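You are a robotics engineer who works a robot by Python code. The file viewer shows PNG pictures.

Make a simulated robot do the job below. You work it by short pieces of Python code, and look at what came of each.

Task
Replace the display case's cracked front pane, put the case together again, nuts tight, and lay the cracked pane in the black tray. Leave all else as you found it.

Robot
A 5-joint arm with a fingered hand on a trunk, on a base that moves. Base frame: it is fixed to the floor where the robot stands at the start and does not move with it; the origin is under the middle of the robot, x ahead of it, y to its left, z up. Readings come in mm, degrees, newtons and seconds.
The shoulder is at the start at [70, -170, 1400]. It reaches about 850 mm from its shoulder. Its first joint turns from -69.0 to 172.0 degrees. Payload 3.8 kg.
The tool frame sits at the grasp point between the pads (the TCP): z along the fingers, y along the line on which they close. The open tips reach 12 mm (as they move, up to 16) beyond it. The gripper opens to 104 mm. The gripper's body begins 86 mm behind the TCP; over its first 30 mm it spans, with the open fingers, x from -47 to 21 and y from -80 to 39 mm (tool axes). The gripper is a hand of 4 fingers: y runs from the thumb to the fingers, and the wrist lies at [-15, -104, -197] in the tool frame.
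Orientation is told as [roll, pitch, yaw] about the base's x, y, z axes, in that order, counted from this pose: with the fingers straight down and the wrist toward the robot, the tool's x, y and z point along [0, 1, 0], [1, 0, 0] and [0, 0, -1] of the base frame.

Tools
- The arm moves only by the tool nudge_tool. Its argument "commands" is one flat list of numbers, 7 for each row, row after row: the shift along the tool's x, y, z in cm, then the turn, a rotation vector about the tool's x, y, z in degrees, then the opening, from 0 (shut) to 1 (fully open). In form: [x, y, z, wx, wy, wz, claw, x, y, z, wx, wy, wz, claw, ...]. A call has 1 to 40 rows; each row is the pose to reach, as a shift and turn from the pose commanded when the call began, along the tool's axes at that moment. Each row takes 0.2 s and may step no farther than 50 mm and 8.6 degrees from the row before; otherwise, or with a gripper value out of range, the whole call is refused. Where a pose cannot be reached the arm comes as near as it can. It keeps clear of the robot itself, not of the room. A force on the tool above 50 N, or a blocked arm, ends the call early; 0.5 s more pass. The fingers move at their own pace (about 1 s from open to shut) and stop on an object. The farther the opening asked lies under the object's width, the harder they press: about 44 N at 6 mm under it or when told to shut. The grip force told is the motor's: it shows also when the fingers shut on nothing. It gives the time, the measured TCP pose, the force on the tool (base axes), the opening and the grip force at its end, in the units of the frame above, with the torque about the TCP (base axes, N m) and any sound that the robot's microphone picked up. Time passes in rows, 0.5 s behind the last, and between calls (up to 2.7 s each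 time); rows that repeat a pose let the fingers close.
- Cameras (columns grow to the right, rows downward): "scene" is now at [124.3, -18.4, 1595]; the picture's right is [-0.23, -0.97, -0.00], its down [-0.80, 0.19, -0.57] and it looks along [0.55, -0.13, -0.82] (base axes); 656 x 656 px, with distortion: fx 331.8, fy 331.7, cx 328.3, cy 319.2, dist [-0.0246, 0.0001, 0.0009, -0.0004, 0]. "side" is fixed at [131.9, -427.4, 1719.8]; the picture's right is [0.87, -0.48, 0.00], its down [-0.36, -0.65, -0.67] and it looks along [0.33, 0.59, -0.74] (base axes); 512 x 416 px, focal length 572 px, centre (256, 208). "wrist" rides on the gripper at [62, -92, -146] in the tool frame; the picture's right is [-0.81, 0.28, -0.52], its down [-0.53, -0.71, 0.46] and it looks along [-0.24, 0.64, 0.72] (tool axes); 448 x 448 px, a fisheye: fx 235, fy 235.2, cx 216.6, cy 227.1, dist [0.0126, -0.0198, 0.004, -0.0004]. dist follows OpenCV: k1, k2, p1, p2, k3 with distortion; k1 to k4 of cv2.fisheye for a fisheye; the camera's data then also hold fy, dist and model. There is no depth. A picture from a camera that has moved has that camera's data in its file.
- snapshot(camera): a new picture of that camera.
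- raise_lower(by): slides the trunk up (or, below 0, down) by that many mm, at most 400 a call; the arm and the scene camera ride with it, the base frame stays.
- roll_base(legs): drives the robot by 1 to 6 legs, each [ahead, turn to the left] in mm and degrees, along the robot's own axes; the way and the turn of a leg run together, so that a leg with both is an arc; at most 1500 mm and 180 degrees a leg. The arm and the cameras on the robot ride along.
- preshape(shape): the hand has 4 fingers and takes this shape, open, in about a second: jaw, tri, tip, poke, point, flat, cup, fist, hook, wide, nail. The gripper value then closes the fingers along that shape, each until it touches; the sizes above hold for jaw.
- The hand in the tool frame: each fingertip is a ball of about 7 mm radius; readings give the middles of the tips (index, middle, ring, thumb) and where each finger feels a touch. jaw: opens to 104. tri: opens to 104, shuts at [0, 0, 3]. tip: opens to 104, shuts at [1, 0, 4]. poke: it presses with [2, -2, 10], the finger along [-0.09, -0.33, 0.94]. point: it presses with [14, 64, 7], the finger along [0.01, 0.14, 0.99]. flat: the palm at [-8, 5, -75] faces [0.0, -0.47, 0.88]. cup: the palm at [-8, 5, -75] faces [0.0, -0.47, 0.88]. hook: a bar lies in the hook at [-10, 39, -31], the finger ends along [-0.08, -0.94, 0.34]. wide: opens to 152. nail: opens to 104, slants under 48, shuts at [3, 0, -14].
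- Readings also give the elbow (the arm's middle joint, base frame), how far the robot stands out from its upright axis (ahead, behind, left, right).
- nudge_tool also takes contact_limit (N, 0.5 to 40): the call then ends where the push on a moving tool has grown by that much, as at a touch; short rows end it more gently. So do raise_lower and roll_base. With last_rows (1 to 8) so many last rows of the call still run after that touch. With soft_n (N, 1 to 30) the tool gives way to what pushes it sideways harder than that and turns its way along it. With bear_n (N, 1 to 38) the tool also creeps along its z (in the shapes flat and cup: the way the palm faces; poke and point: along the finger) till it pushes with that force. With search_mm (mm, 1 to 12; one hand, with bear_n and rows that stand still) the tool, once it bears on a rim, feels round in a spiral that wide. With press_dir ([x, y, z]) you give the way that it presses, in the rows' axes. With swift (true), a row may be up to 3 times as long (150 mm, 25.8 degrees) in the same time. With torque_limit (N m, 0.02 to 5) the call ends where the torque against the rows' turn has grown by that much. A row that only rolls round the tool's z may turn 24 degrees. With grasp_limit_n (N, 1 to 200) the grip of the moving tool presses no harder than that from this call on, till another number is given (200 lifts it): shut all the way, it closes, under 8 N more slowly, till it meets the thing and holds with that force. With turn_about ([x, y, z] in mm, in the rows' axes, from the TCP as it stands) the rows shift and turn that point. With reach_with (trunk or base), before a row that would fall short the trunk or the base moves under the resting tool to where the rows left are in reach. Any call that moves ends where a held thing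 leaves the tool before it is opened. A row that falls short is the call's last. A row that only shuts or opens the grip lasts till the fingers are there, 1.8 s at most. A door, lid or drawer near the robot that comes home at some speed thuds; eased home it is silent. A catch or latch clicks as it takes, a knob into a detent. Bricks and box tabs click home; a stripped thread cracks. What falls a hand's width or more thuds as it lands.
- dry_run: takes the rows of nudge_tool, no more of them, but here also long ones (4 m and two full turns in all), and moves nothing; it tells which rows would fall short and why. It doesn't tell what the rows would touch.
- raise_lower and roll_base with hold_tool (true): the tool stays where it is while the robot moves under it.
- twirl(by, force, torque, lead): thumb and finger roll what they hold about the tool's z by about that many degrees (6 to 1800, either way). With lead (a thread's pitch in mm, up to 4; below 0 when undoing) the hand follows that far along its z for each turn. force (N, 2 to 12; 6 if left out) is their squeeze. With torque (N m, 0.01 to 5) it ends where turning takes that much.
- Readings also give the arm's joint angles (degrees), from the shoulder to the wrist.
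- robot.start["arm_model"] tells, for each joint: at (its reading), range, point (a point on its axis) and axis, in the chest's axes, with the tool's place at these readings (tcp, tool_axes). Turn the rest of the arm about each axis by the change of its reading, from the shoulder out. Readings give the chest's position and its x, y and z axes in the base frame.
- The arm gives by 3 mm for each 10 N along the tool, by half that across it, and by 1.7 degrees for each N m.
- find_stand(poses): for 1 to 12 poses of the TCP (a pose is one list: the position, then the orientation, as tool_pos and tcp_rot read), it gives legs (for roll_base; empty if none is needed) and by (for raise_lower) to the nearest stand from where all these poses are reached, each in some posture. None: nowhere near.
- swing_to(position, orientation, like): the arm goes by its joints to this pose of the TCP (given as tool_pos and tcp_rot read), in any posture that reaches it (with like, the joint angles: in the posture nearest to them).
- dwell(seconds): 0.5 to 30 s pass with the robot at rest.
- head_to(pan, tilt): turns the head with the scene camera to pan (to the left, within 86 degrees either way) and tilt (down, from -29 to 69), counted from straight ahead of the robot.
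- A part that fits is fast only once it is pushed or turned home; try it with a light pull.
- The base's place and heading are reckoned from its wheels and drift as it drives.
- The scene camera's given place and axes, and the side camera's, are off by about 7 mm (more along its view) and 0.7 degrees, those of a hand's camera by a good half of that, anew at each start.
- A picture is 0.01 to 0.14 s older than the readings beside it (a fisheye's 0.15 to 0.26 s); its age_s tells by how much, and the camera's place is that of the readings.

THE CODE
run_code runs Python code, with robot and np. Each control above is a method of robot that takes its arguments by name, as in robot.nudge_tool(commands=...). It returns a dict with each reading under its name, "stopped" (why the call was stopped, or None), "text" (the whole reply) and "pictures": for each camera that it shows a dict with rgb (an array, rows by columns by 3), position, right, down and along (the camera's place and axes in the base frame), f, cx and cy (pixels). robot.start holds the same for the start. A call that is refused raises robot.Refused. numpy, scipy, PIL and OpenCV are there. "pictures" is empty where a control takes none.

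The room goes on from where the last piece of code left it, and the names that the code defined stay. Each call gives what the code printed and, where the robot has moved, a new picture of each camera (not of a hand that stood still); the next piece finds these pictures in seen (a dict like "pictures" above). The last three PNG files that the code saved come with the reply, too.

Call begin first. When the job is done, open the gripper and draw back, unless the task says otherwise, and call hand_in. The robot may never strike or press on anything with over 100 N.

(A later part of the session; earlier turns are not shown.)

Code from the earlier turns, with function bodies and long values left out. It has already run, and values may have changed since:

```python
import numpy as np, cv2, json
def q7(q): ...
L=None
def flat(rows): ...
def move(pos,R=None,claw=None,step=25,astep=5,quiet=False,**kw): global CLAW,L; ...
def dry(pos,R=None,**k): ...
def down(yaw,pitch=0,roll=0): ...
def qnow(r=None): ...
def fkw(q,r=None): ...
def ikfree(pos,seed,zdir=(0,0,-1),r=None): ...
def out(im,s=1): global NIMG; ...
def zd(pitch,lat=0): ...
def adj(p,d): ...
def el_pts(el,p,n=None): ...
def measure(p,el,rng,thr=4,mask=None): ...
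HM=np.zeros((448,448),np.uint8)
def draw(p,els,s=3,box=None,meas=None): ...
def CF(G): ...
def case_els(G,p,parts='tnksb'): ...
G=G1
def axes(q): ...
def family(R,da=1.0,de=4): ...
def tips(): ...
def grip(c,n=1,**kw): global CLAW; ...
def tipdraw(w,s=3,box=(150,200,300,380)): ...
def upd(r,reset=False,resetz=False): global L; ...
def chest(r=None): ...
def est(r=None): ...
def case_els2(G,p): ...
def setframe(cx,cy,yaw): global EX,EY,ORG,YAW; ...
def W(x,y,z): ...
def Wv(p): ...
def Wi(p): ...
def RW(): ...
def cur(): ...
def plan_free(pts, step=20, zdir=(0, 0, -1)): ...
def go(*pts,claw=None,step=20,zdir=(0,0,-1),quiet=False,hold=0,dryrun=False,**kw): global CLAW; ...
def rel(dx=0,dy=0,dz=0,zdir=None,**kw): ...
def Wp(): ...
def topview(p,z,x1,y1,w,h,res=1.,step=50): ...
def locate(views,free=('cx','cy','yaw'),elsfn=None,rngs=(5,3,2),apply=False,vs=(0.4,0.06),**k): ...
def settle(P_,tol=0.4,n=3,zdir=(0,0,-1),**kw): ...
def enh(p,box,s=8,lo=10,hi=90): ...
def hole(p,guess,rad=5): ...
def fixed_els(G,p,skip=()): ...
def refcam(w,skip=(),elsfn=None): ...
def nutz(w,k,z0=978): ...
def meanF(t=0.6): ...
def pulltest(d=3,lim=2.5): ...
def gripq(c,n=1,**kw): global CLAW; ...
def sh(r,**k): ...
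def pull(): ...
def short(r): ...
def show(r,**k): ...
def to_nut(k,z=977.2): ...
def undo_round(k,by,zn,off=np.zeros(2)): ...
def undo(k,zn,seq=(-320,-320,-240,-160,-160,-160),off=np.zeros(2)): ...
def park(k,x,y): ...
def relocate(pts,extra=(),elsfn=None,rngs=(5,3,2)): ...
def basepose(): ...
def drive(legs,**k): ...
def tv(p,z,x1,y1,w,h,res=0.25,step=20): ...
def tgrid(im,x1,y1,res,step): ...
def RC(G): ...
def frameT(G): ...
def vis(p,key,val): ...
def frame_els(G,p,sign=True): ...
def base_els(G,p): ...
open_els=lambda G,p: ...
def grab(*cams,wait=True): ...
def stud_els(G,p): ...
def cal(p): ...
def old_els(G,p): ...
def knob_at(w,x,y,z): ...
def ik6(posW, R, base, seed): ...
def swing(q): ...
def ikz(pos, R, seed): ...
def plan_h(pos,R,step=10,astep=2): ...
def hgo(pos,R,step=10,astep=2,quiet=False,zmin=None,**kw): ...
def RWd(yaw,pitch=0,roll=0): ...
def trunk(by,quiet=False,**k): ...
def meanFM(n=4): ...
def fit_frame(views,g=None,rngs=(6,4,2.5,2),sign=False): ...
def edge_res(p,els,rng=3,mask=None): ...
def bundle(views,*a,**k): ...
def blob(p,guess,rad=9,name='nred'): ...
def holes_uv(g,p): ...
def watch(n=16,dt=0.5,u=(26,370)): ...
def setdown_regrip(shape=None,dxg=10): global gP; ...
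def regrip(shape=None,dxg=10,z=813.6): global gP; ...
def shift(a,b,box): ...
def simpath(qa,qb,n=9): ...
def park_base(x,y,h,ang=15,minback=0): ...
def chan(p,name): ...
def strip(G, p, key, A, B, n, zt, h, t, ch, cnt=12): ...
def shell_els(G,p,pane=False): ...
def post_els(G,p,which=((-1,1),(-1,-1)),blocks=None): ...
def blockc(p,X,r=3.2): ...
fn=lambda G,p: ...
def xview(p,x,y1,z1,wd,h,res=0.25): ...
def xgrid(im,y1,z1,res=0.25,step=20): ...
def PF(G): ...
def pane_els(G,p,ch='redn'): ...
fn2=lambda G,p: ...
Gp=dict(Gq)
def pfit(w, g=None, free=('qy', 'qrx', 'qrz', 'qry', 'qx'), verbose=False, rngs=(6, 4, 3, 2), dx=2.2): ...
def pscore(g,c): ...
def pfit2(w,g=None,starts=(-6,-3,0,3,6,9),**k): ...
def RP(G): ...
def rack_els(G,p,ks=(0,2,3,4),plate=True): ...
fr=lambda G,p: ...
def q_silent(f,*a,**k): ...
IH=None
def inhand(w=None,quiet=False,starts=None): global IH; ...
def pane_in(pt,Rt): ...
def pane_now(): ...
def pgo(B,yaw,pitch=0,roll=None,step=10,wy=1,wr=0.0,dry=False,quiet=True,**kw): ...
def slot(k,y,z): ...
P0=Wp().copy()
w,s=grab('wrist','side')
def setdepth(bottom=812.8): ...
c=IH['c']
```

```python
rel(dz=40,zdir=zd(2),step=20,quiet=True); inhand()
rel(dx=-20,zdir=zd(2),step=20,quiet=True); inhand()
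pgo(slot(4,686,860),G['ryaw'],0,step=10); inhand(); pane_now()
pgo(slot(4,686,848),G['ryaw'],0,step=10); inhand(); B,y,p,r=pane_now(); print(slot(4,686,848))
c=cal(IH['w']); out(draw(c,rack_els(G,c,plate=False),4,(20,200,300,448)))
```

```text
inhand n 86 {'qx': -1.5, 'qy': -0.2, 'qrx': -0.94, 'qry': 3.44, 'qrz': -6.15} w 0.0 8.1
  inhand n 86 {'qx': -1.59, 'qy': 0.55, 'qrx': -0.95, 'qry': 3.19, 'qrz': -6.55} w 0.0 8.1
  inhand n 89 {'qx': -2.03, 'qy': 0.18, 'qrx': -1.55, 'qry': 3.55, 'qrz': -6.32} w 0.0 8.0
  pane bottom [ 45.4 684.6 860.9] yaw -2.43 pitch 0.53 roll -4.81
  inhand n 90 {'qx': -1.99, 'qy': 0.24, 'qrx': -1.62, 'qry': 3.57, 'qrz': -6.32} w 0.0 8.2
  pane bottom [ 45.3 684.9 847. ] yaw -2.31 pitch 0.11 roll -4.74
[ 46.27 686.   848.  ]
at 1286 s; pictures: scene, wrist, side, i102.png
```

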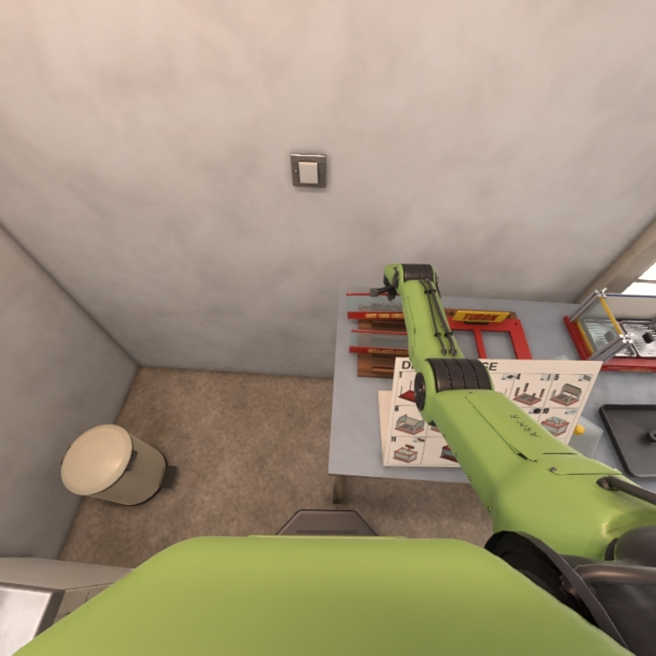

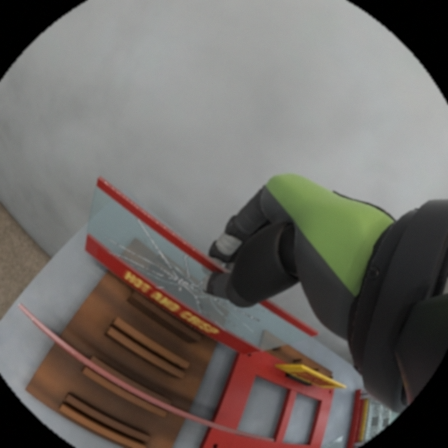

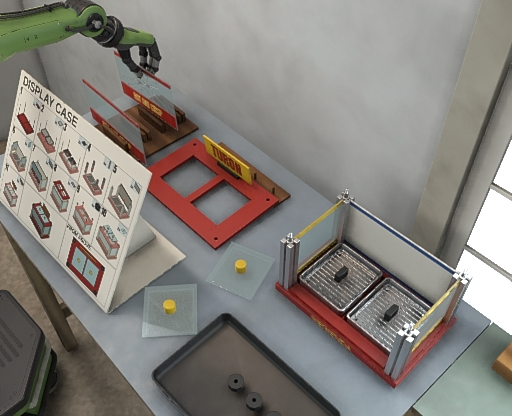

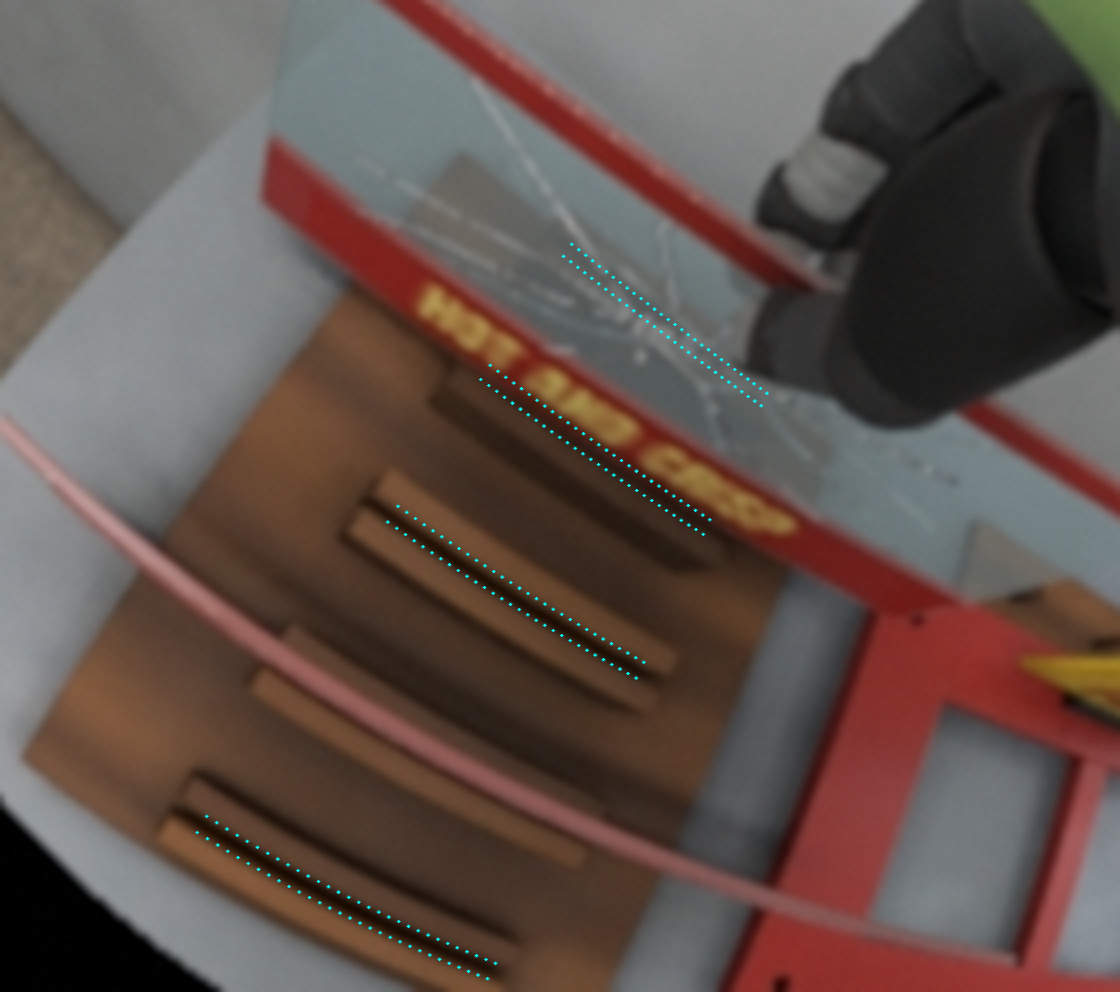

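```python
o=np.array([0.9,0,0])
pgo(slot(4,686,843)+o,-2.65,0,step=10); inhand(); pane_now()
pgo(slot(4,686,825)+o,-2.65,0,step=2,contact_limit=2.2,quiet=False); inhand(); pane_now(); print(Wv(L['mean force']))
c=cal(IH['w']); out(draw(c,rack_els(G,c,plate=False,ks=(0,2)),4,(20,200,300,448)))
```

```text
inhand n 90 {'qx': -1.97, 'qy': 0.36, 'qrx': -1.68, 'qry': 3.38, 'qrz': -6.35} w 0.0 8.0
  pane bottom [ 47.4 686.3 843. ] yaw -2.96 pitch -0.11 roll -4.42
t 1289.9 W [ 49.6 694.  928.3] rot [-3.1 -3.2  3.5] F [ 0.1  0.2 -1.7] M [ 0.   -0.03 -0.01] w 0.8 g 8.1 q [43.1, 0.6, 29.9, -32.7, -4.1] zc 1459.1   
  inhand n 78 {'qx': -2.42, 'qy': 0.33, 'qrx': -0.73, 'qry': 3.35, 'qrz': -5.59} w 0.8 7.9
  pane bottom [ 47.1 687.9 825.8] yaw -2.27 pitch -0.15 roll -3.50
[-0.01  0.19 -0.92]
at 1290 s; pictures: scene, wrist, side, i103.png
```

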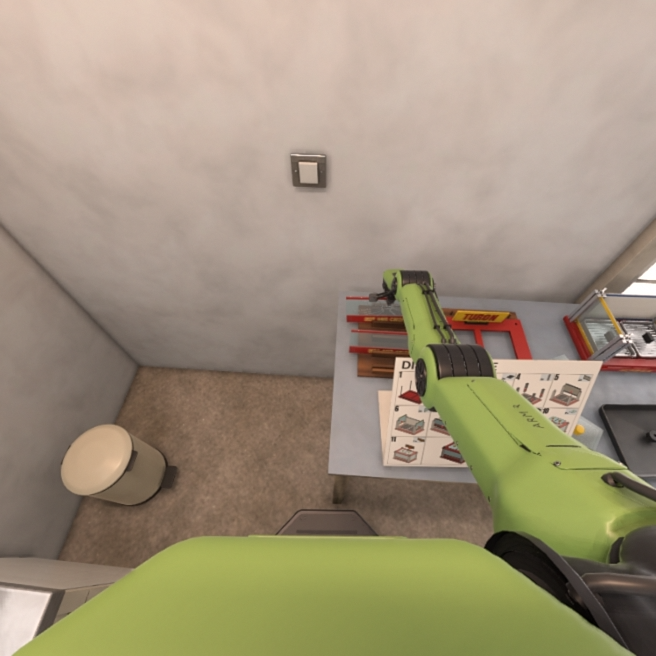

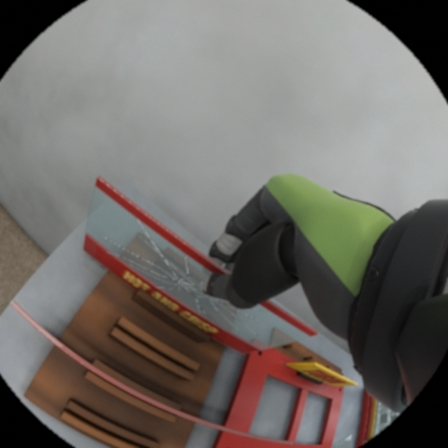

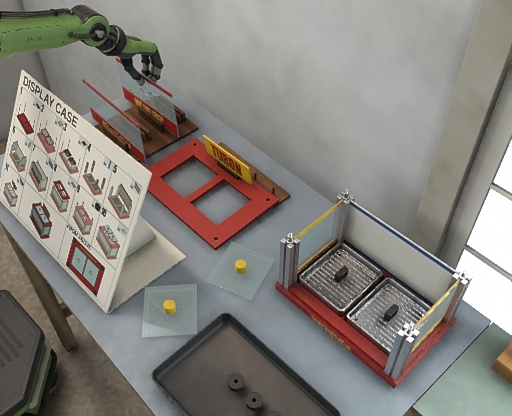

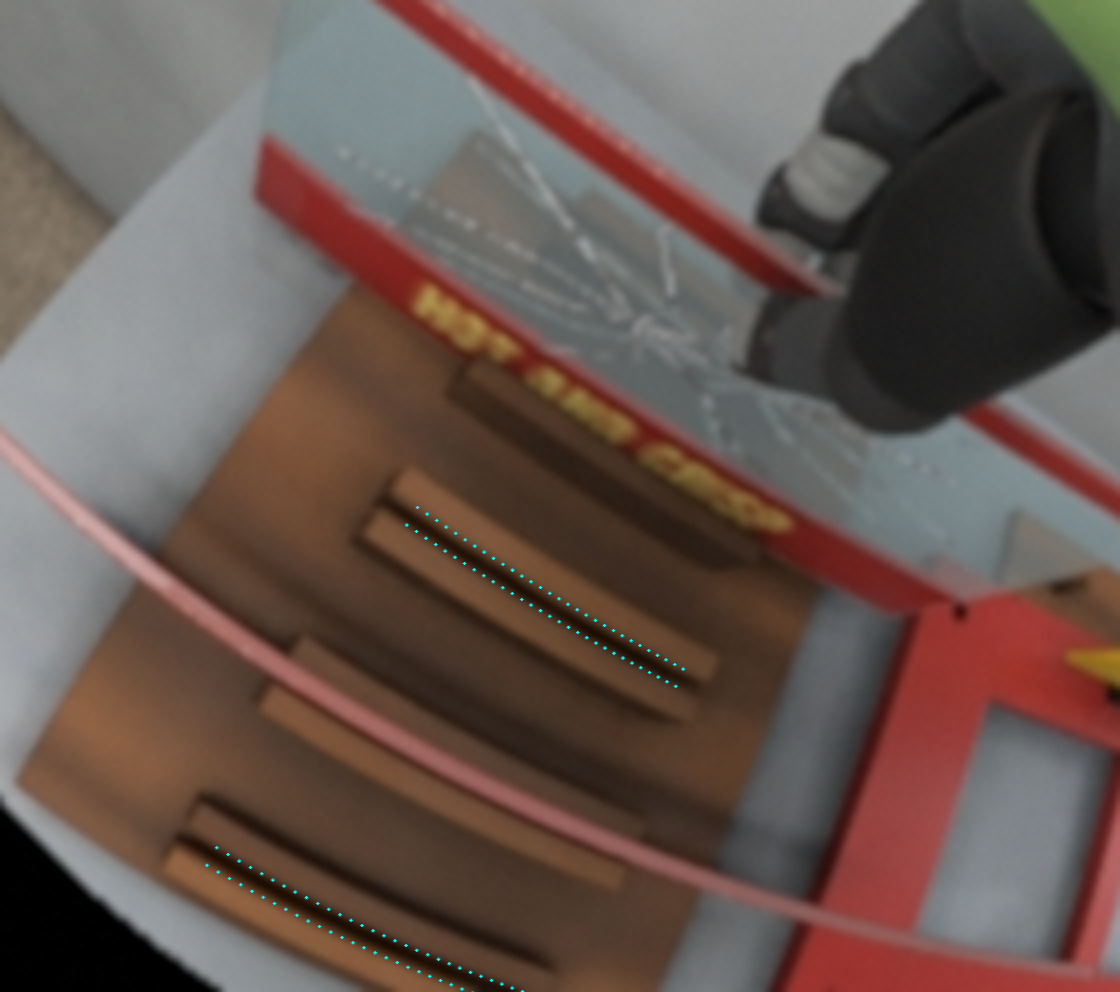

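```python
pgo(slot(4,686,817)+o,-5.5,0,step=3,contact_limit=2.5,quiet=False)
pgo(slot(4,686,807)+o,-5.8,0,step=1.5,contact_limit=2.2,quiet=False); inhand(); pane_now(); print(Wv(L['mean force']))
grip(0.3); inhand(); CRK=pane_now()
go(W(45,688,1010),step=12,quiet=True); trunk(24)
drive([[-32,0]])
NV=[]
for P_ in [(-20,684,1010),(-57,684,1000),(-57,684,965)]:
    go(W(*P_),step=15); NV.append(grab('wrist'))
s=grab('side')
out(NV[-1]['rgb'][150:448,0:330],3); out(s['rgb'][0:200,0:250],4)
```

```text
t 1291.5 W [ 49.6 688.6 919.3] rot [-1.3 -3.1  0.6] F [ 0.2 -0.1 -1.3] M [0.01 0.01 0.04] w 0.0 g 8.0 q [45.2, 1.1, 23.7, -28.8, -0.9] zc 1459.1   
t 1292.9 W [ 49.3 688.5 916.7] rot [-0.9 -3.4  0.1] F [ 0.3 -0.3  1.1] M [0.02 0.03 0.03] w 0.0 g 8.1 q [45.9, 1.1, 21.4, -26.9, -0.3] zc 1459.1 STOP: stopped in row 4: the force on the tool changed by as much a 
  inhand n 74 {'qx': -2.93, 'qy': -0.15, 'qrx': 0.84, 'qry': 3.79, 'qrz': -2.74} w 0.0 8.4
  pane bottom [ 46.5 688.5 814.8] yaw -2.69 pitch 0.30 roll 0.07
[-0.48 -0.02  0.48]
t 1294.8 W [ 50.2 688.4 917.5] rot [-0.9 -3.5  0.1] F [ 0.1 -0.4  0.6] M [ 0.02 -0.03  0.01] w 28.4 g 0.0 q [46.0, 1.1, 21.4, -26.8, -0.3] zc 1459.1   {'mean force': [-0.03, -0.32, -0.06]}
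  inhand n 73 {'qx': -3.03, 'qy': 0.26, 'qrx': 0.94, 'qry': 3.72, 'qrz': -2.64} w 28.5 0.2
  pane bottom [ 46.9 689.  814.9] yaw -2.64 pitch 0.18 roll 0.16
t 1298.0 W [  45.1  688.8 1033.9] rot [ 0.   0.2 -1.6] F [-0.8 -0.6  0. ] M [ 0.   -0.02  0.  ] w 28.5 g 0.0 q [39.2, 1.3, 55.3, -57.8, 1.8] zc 1483.1   
t 1299.5 W [  13.3  687.  1034. ] rot [-0.   0.3 -1.7] F [-0.7 -0.5  0.7] M [ 0.01 -0.01  0.01] w 28.5 g 0.2 q [39.2, 1.4, 55.5, -58.0, 1.8] zc 1481.6   
   base (array([-684.4,  850.9]), np.float64(0.58), np.float64(1482.8))
t 1300.6 W [ -20.1  683.8 1010.1] rot [-0.   0.1 -2.2] F [0.1 0.2 0.9] M [0.02 0.   0.  ] w 28.5 g 0.0 q [31.6, 1.7, 64.0, -58.8, 2.4] zc 1483.0   
t 1302.3 W [ -57.   683.7 1000.3] rot [-0.1  0.1 -2.2] F [ 0.6 -0.6  0.2] M [ 0.    0.   -0.01] w 28.5 g 0.0 q [24.1, 1.8, 74.4, -61.6, 2.7] zc 1483.0   
t 1303.8 W [-56.8 683.7 964.2] rot [-0.  -0.2 -2.2] F [-0.7  0.5 -0.1] M [ 0.02  0.03 -0.01] w 28.5 g 0.1 q [24.2, 1.7, 67.0, -54.0, 2.6] zc 1483.0
at 1305 s; pictures: scene, wrist, side, i104.png, i105.png
```

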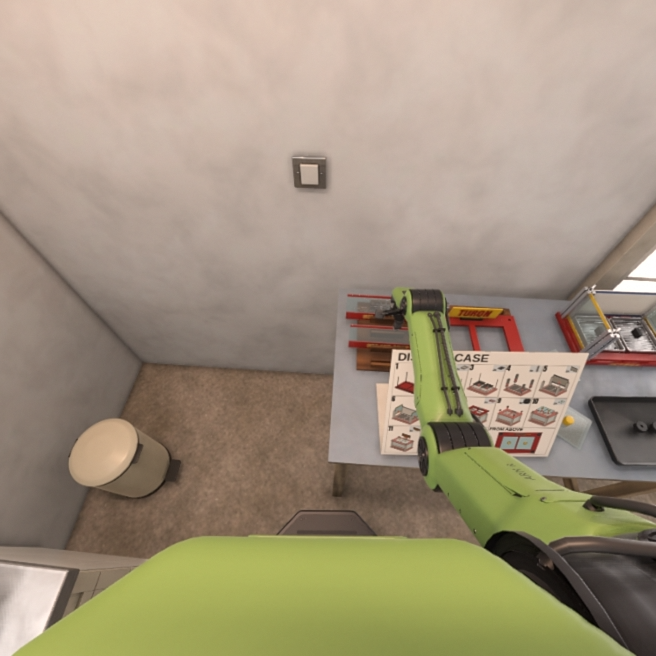

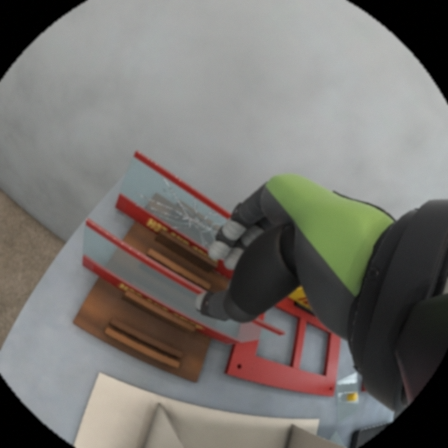

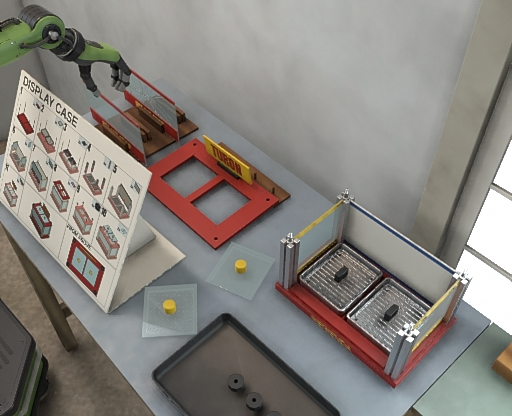

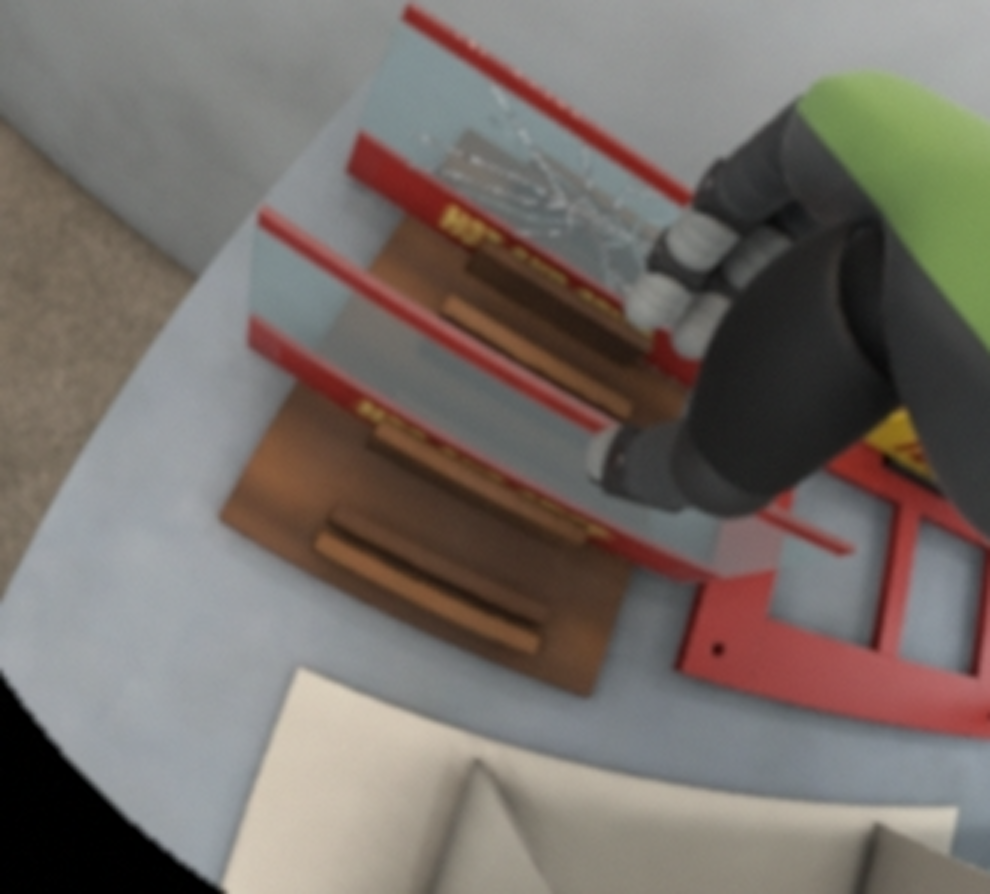

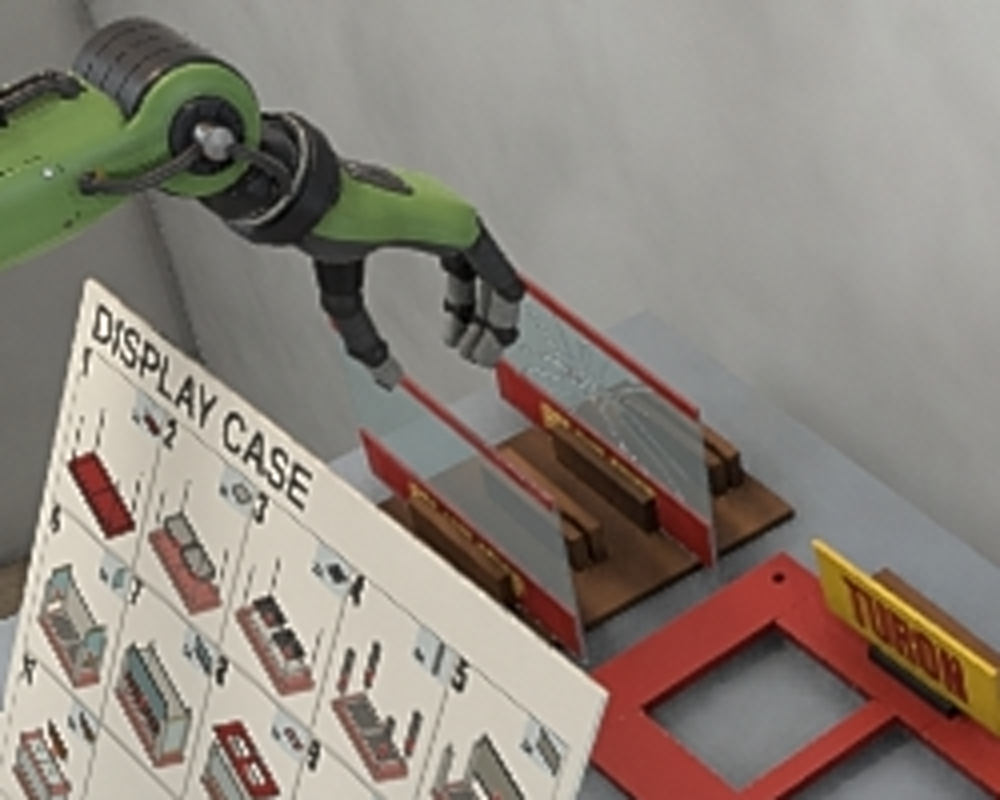

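```python
PMO=HM
g=dict(Gp); g.update(cx=G['cx'],cy=G['cy'],yaw=G['yaw'],qx=-57,qy=683,qz=918,q0=-(119.3-(918-811.5)),qrx=0,qry=0,qrz=-2.6)
for v in NV: v['mask']=HM
gn,_,_,cs=bundle(NV[1:],g,['qx','qy','qry','qrz'],fn2,rngs=(6,4,3,2),vs=(0.3,0.05))
gn2,_,_,cs=bundle(NV[1:],gn,['qx','qy','qz','qrx','qry','qrz'],fn2,rngs=(3,2),vs=(0.3,0.05))
out(draw(cs[1],fn2(gn,cs[1]),3.5,(40,180,320,400)))
_,q=go(W(gn['qx'],gn['qy'],918),dryrun=True); p_,R_,pts=fkw(q); E_,W_=Wi(pts[2]),Wi(pts[3])
a=(W_-E_)[[0,2]]; a/=np.linalg.norm(a); d=np.array([-201,1069])-E_[[0,2]]
print(q,E_,W_,a[0]*d[1]-a[1]*d[0])
```

```text
{'qx': '-57.10±0.34', 'qy': '682.36±0.41', 'qry': '-0.77±0.15', 'qrz': '-2.59±0.17'}
n,med [(53, 0.24), (52, 0.17)]
{'qx': '-55.54±3.22', 'qy': '683.02±1.84', 'qz': '914.46±7.08', 'qrx': '0.05±0.48', 'qry': '-0.51±0.63', 'qrz': '-2.59±0.26'}
n,med [(54, 0.2), (52, 0.15)]
[ 26.08   1.68  54.59 -43.79   2.63] [-437.1   673.95 1191.1 ] [-162.08  671.23 1116.06] -55.644817990351946
at 1305 s; pictures: scene, wrist, side, i106.png
```

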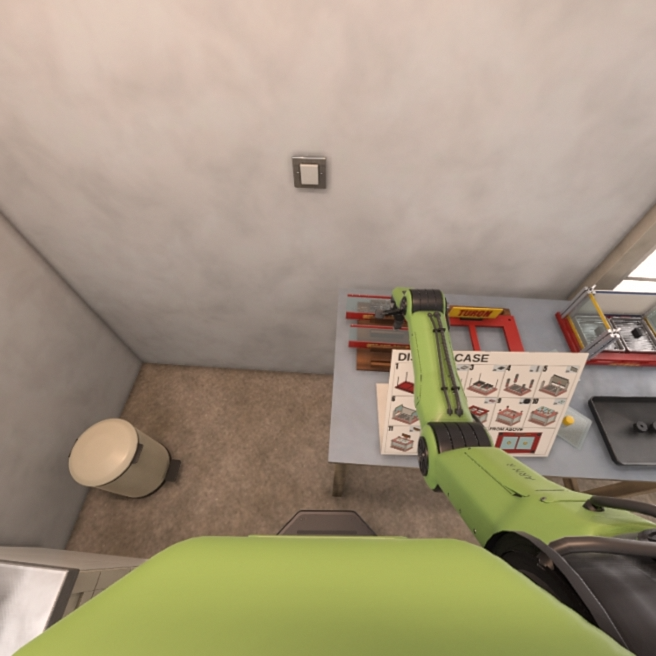

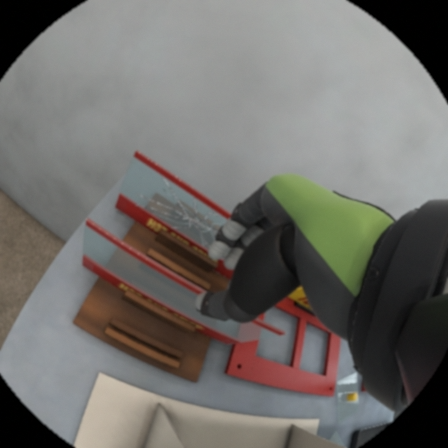

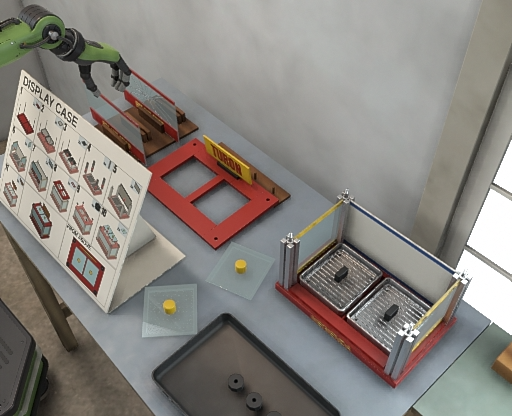

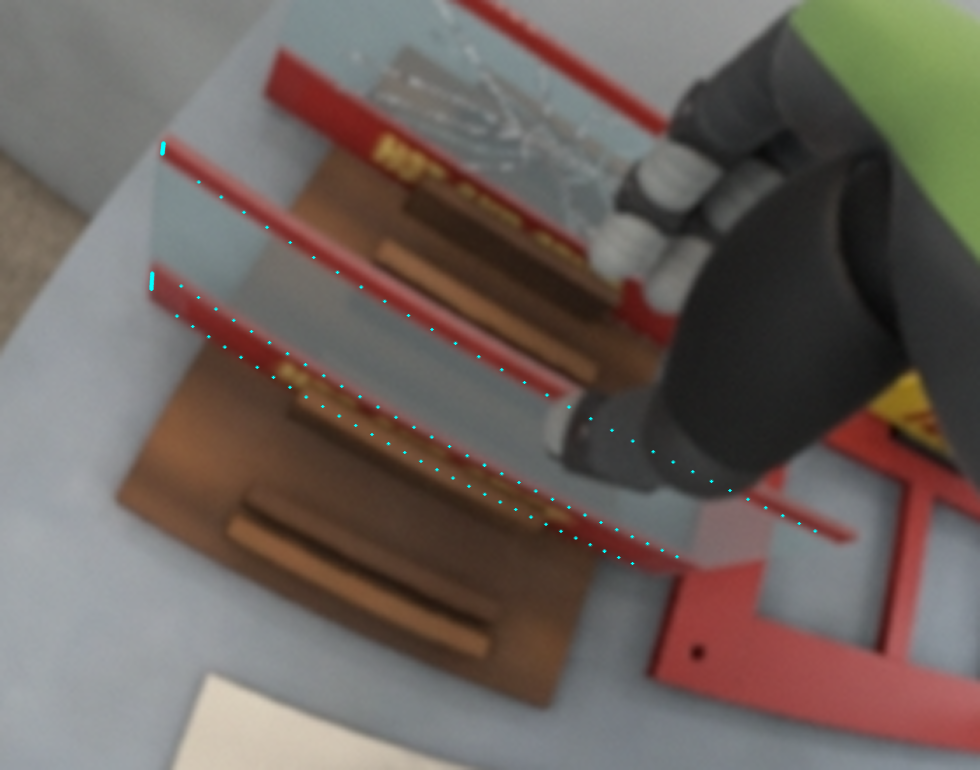

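```python
s0=grab('side')
go(W(-56.3,682.4,938),zdir=zd(-2),step=8,contact_limit=4)
s1=grab('side')
go(W(-56.3,682.4,917),zdir=zd(-2),step=6,contact_limit=4); settle(W(-56.3,682.4,917),zdir=zd(-2))
w,s=grab('wrist','side'); print(meanFM(2))
out(np.hstack([s1['rgb'][0:200,0:180],s['rgb'][0:200,0:180]]),4); out(w['rgb'][150:448,0:330],3)
print(np.abs(s['rgb'][100:300,10:60].astype(int)-s0['rgb'][100:300,10:60]).mean())
```

```text
t 1306.8 W [-55.9 682.8 938.1] rot [-0.1  2.4 -2.2] F [-0.1  0.9 -0.5] M [-0.02  0.01 -0.01] w 28.5 g 0.1 q [26.9, 1.7, 58.2, -50.5, 2.5] zc 1483.0   
t 1308.6 W [-55.9 682.  916.9] rot [-0.   2.  -2.2] F [-0.   0.3 -0.7] M [-0.02  0.01  0.03] w 28.5 g 0.0 q [27.8, 1.7, 52.1, -44.9, 2.5] zc 1483.0   
at [-55.5 683.  918.3] [ 0.   1.9 -2.2]
(array([0.1 , 0.26, 0.12]), array([0.  , 0.01, 0.01]))
1.4799
at 1312 s; pictures: scene, wrist, side, i107.png, i108.png
```

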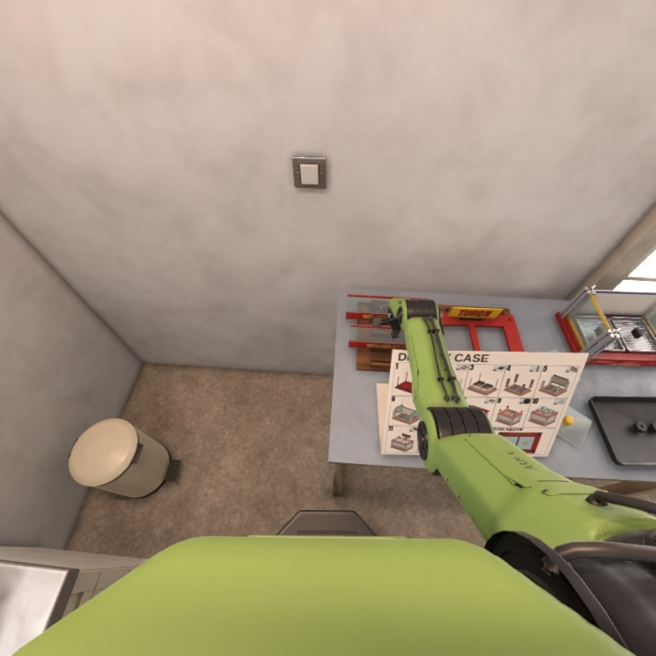

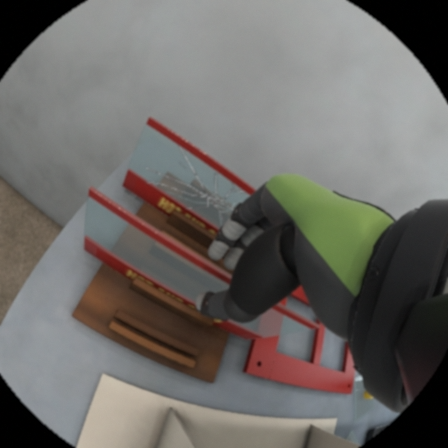

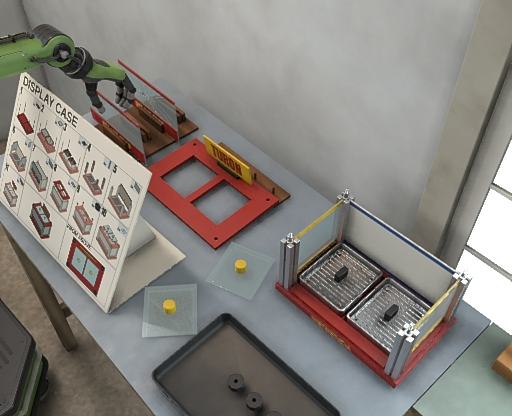

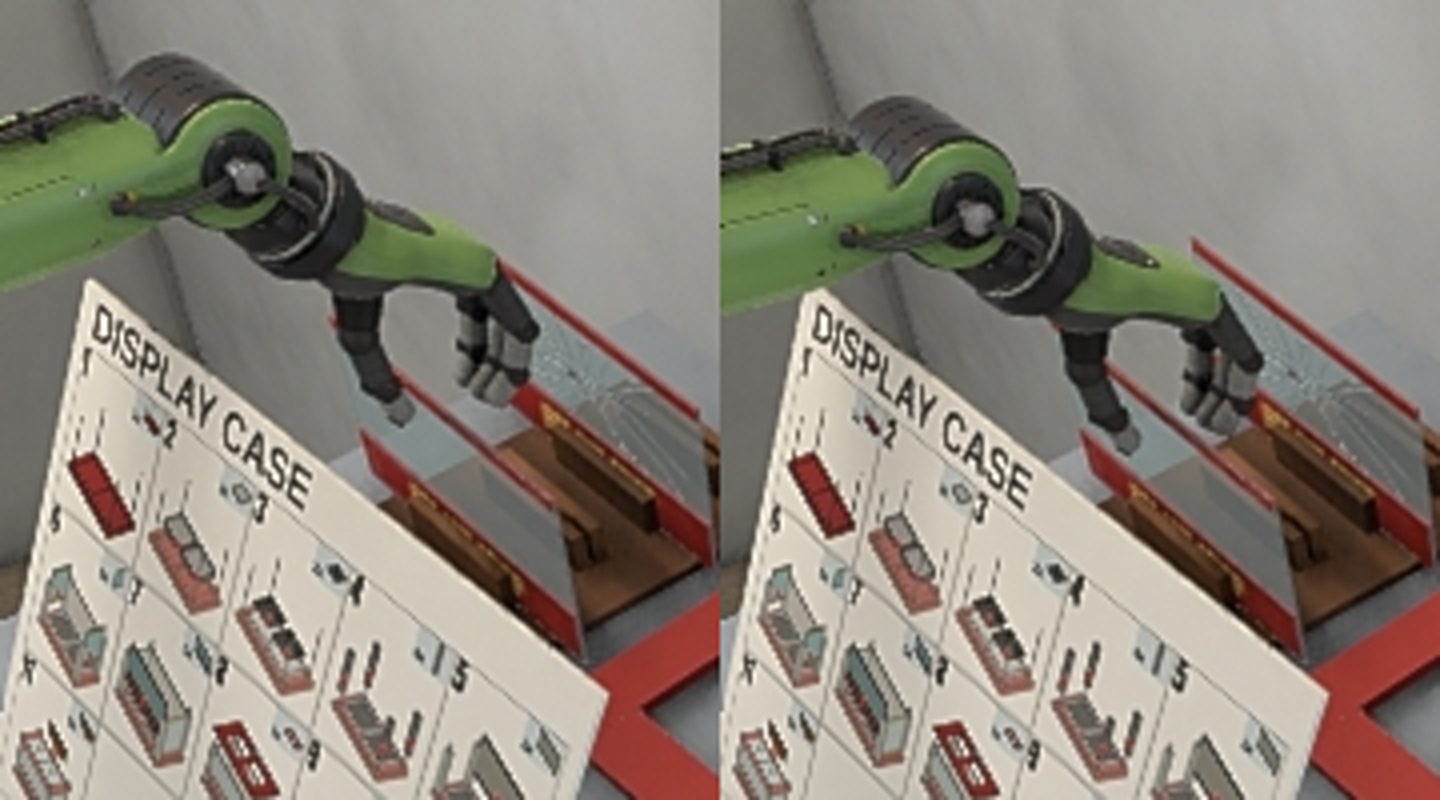

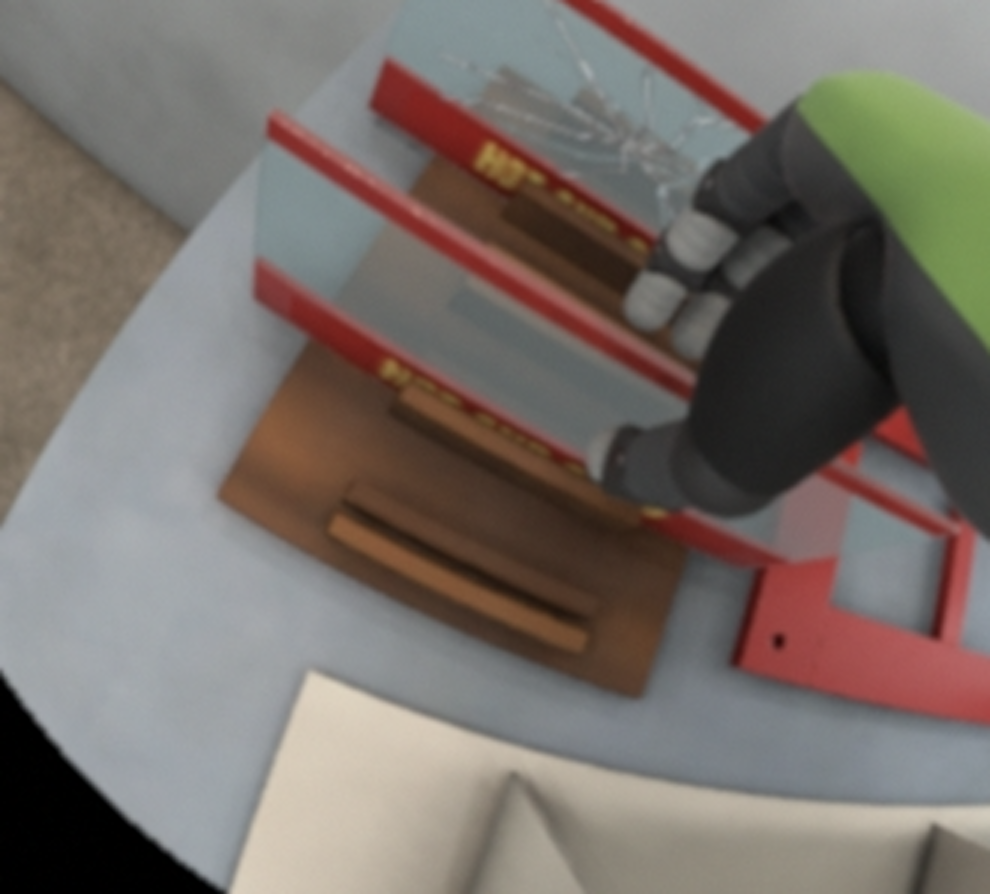

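```python
gripq(0.16); grip(0.0,grasp_limit_n=10); print(L['fingertips'],L.get('touch'))
setdepth(811.5+0.7); print(Gp['q0'])
inhand(starts=[(-2,0),(0,0)]); pane_now()
P0=Wp().copy()
go(W(P0[0],P0[1],P0[2]+14),zdir=zd(-2),contact_limit=4,step=4); inhand(); print(meanFM(2))
go(W(P0[0],P0[1],P0[2]+50),zdir=zd(-2),contact_limit=4,step=6); inhand(); pane_now()
go(W(-45,P0[1],1100),W(-45,690,1235),zdir=zd(2),step=12); inhand(); pane_now()
c=IH['c']; out(draw(c,fn2(IH['g'],c),3,(40,160,340,380)))
```

```text
t 1314.1 W [-56.  682.9 917.8] rot [-0.1  2.  -2.1] F [-0.2 -1.4 -0.4] M [-0.01 -0.02  0.09] w 0.0 g 10.6 q [27.7, 1.6, 52.4, -45.1, 2.4] zc 1483.0   {'mean force': [-0.08, -0.1, 0.22]}
[[6.0, 6.1, 2.9], [-11.7, 5.7, 4.3], [-26.9, 6.0, 0.7], [-0.1, -7.4, 3.6]] [[5.8, 1.4, 4.7], [-11.9, 1.0, 3.6], [-26.7, 1.3, 1.0], [0.0, -1.7, 2.9]]
-14.436537048190758
  inhand n 74 {'qx': -0.61, 'qy': -1.04, 'qrx': 0.09, 'qry': -2.08, 'qrz': -0.8} w 0.0 10.3
  pane bottom [-56.4 682.  813. ] yaw -2.92 pitch -0.11 roll 0.04
t 1315.8 W [-56.4 683.8 930.6] rot [-0.   2.  -2.1] F [ 1.  -0.4 -1.6] M [0.03 0.03 0.08] w 0.0 g 10.5 q [26.8, 1.6, 56.6, -48.4, 2.4] zc 1483.0   
  inhand n 76 {'qx': -0.74, 'qy': -1.01, 'qrx': 0.05, 'qry': -2.18, 'qrz': -0.85} w 0.0 10.0
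(array([-0.04,  0.06, -1.28]), array([-0.02,  0.  ,  0.1 ]))
t 1319.3 W [-56.  682.3 968.3] rot [-0.2  2.3 -2.3] F [-0.6 -0.  -1.3] M [-0.01 -0.01  0.02] w 0.0 g 10.1 q [26.0, 1.8, 65.7, -57.0, 2.6] zc 1483.0   
  inhand n 71 {'qx': 3.18, 'qy': 16.47, 'qrx': -9.06, 'qry': 0.02, 'qrz': -11.52} w 0.0 9.9
  pane bottom [-60.7 682.3 864. ] yaw -13.47 pitch 2.31 roll -9.75
t 1325.0 W [ -45.   689.3 1235.9] rot [ 0.3 -2.1 -2.4] F [ 0.   0.1 -0.8] M [-0.03 -0.01  0.01] w 0.0 g 10.2 q [39.9, 1.6, 97.2, -98.0, 2.5] zc 1483.0   
  inhand n 82 {'qx': -0.18, 'qy': -1.35, 'qrx': -1.14, 'qry': -0.03, 'qrz': -9.01} w 0.0 10.6
  pane bottom [ -41.8  686.5 1130.6] yaw -11.34 pitch -2.01 roll -0.45
at 1326 s; pictures: scene, wrist, side, i109.png
```

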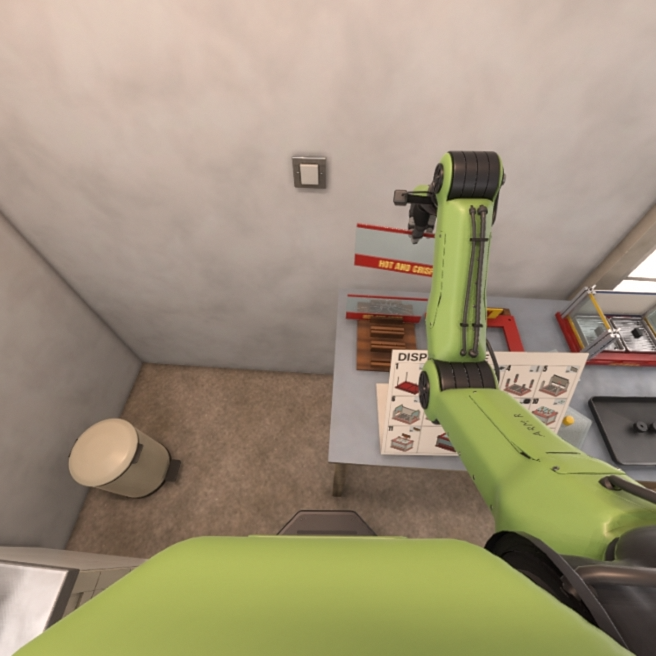

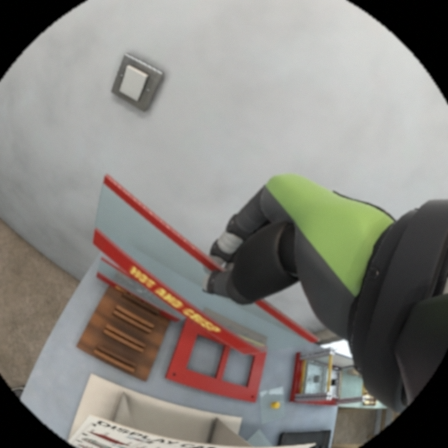

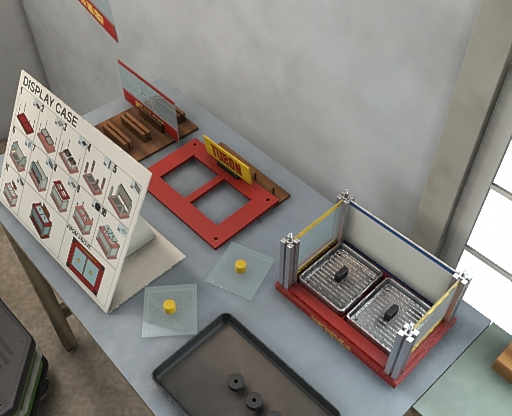

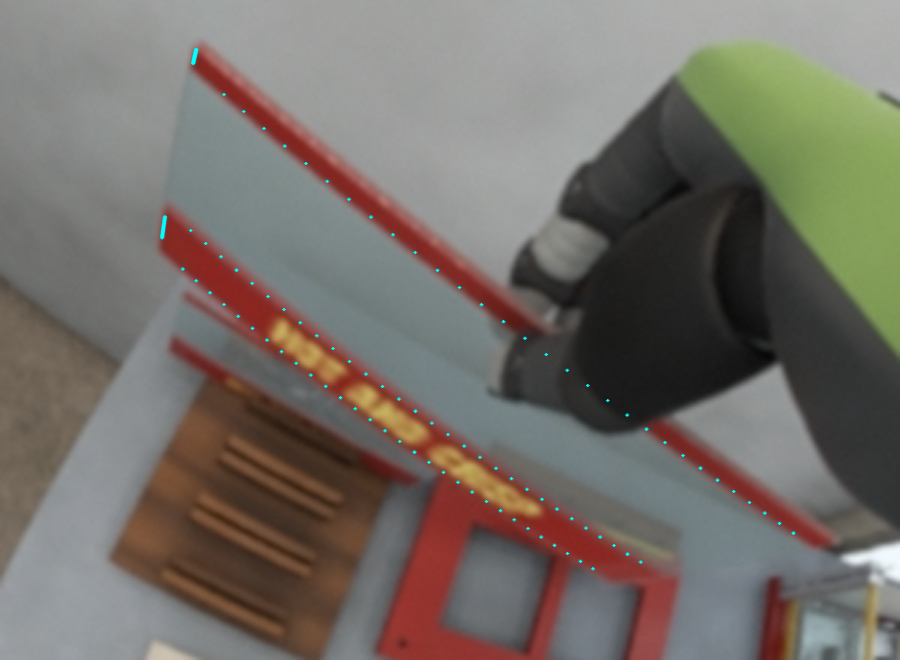

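```python
go(W(-85,703,1235),zdir=zd(2),quiet=True)
drive([[-62,0]])
drive([[0,-90-basepose()[1]]]); inhand()
drive([[824,0]]); inhand()
drive([[0,9-basepose()[1]]]); 
w,s,sc=grab('wrist','side','scene'); inhand(w); pane_now()
```

```text
t 1328.1 W [-143.8  702.  1235. ] rot [-0.2 -2.2  0.9] F [-1.3  0.6 -1.4] M [0.   0.01 0.02] w 0.0 g 10.2 q [35.2, 0.0, 107.2, -103.2, -0.3] zc 1481.6   
   base (array([-743.5,  849.3]), np.float64(0.59), np.float64(1482.8))
t 1332.7 W [-899.6  252.3 1235.7] rot [ -0.2  -2.1 -89.8] F [-0.3  0.6 -1.9] M [-0.    0.02  0.  ] w 0.0 g 9.7 q [35.2, 0.0, 107.2, -103.3, -0.3] zc 1482.5   
   base (array([-745.5,  850.3]), np.float64(-90.02), np.float64(1482.8))
  inhand n 91 {'qx': -0.13, 'qy': -0.81, 'qrx': -1.32, 'qry': 1.07, 'qrz': -7.15} w 0.0 10.0
t 1338.0 W [-913.2 -552.6 1234.9] rot [ -0.3  -2.2 -90.2] F [ 0.   0.8 -1. ] M [ 0.02 -0.04  0.01] w 0.0 g 10.1 q [35.2, 0.0, 107.2, -103.3, -0.3] zc 1481.5   
   base (array([-754.6,   44.5]), np.float64(-90.42), np.float64(1482.5))
  inhand n 91 {'qx': -0.33, 'qy': -1.23, 'qrx': -0.95, 'qry': 0.99, 'qrz': -6.97} w 0.0 9.9
t 1343.0 W [-136.5   -3.1 1235.3] rot [-0.3 -2.2 10.2] F [-0.2  0.7 -1.3] M [-0.05  0.02  0.02] w 0.0 g 10.2 q [35.3, 0.0, 107.2, -103.3, -0.3] zc 1482.5   
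   base (array([-752.3,   45.2]), np.float64(9.99), np.float64(1482.4))
  inhand n 91 {'qx': 0.24, 'qy': -1.24, 'qrx': -1.46, 'qry': 0.78, 'qrz': -6.82} w 0.0 10.2
  pane bottom [-134.2   -7.5 1130.8] yaw 3.33 pitch -1.38 roll -1.41
at 1343 s; pictures: scene, wrist, side
```

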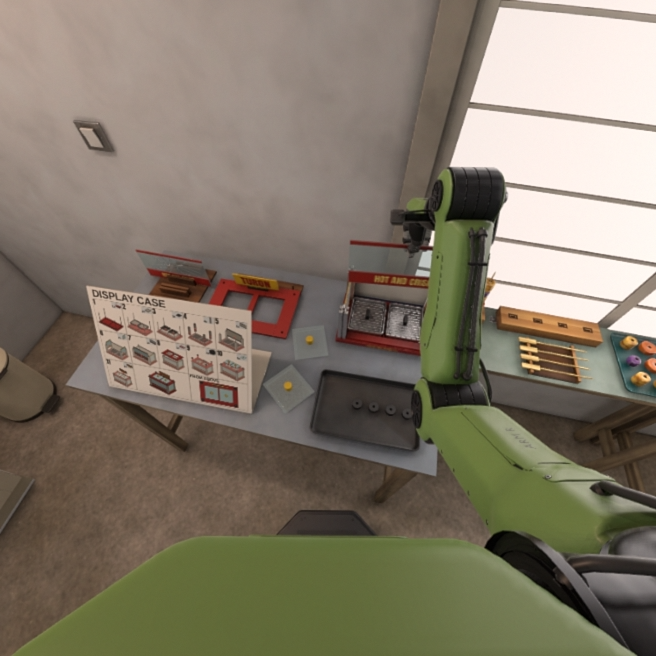

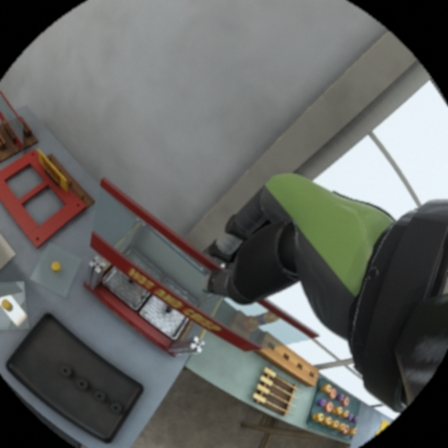

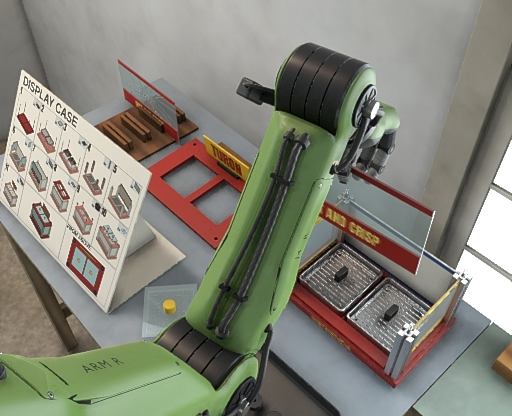

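```python
drive([[75,0]])
go(W(-30,Wp()[1]+7,1130),zdir=None,step=15)
w=grab('wrist'); inhand(w); c=cal(w)
out(draw(c,post_els(G,c)+base_els(G,c),4,(30,200,300,430)))
```

```text
t 1345.1 W [ -65.7    9.  1236.1] rot [-0.1 -2.2 10.3] F [-0.1 -0.2 -0.9] M [ 0.03 -0.03  0.  ] w 0.0 g 10.0 q [35.3, -0.1, 107.2, -103.3, -0.3] zc 1481.6   
   base (array([-682.4,   56.6]), np.float64(9.99), np.float64(1482.1))
t 1347.1 W [ -30.9   16.4 1128.4] rot [-0.1 -2.1 10.3] F [-0.4 -0.2 -0.8] M [-0.02  0.04  0.02] w 0.0 g 9.4 q [29.7, -0.1, 91.3, -81.9, -0.3] zc 1481.9   
  inhand n 87 {'qx': 0.2, 'qy': -0.83, 'qrx': -1.2, 'qry': 1.43, 'qrz': -6.99} w 0.0 10.0
at 1348 s; pictures: scene, wrist, side, i110.png
```

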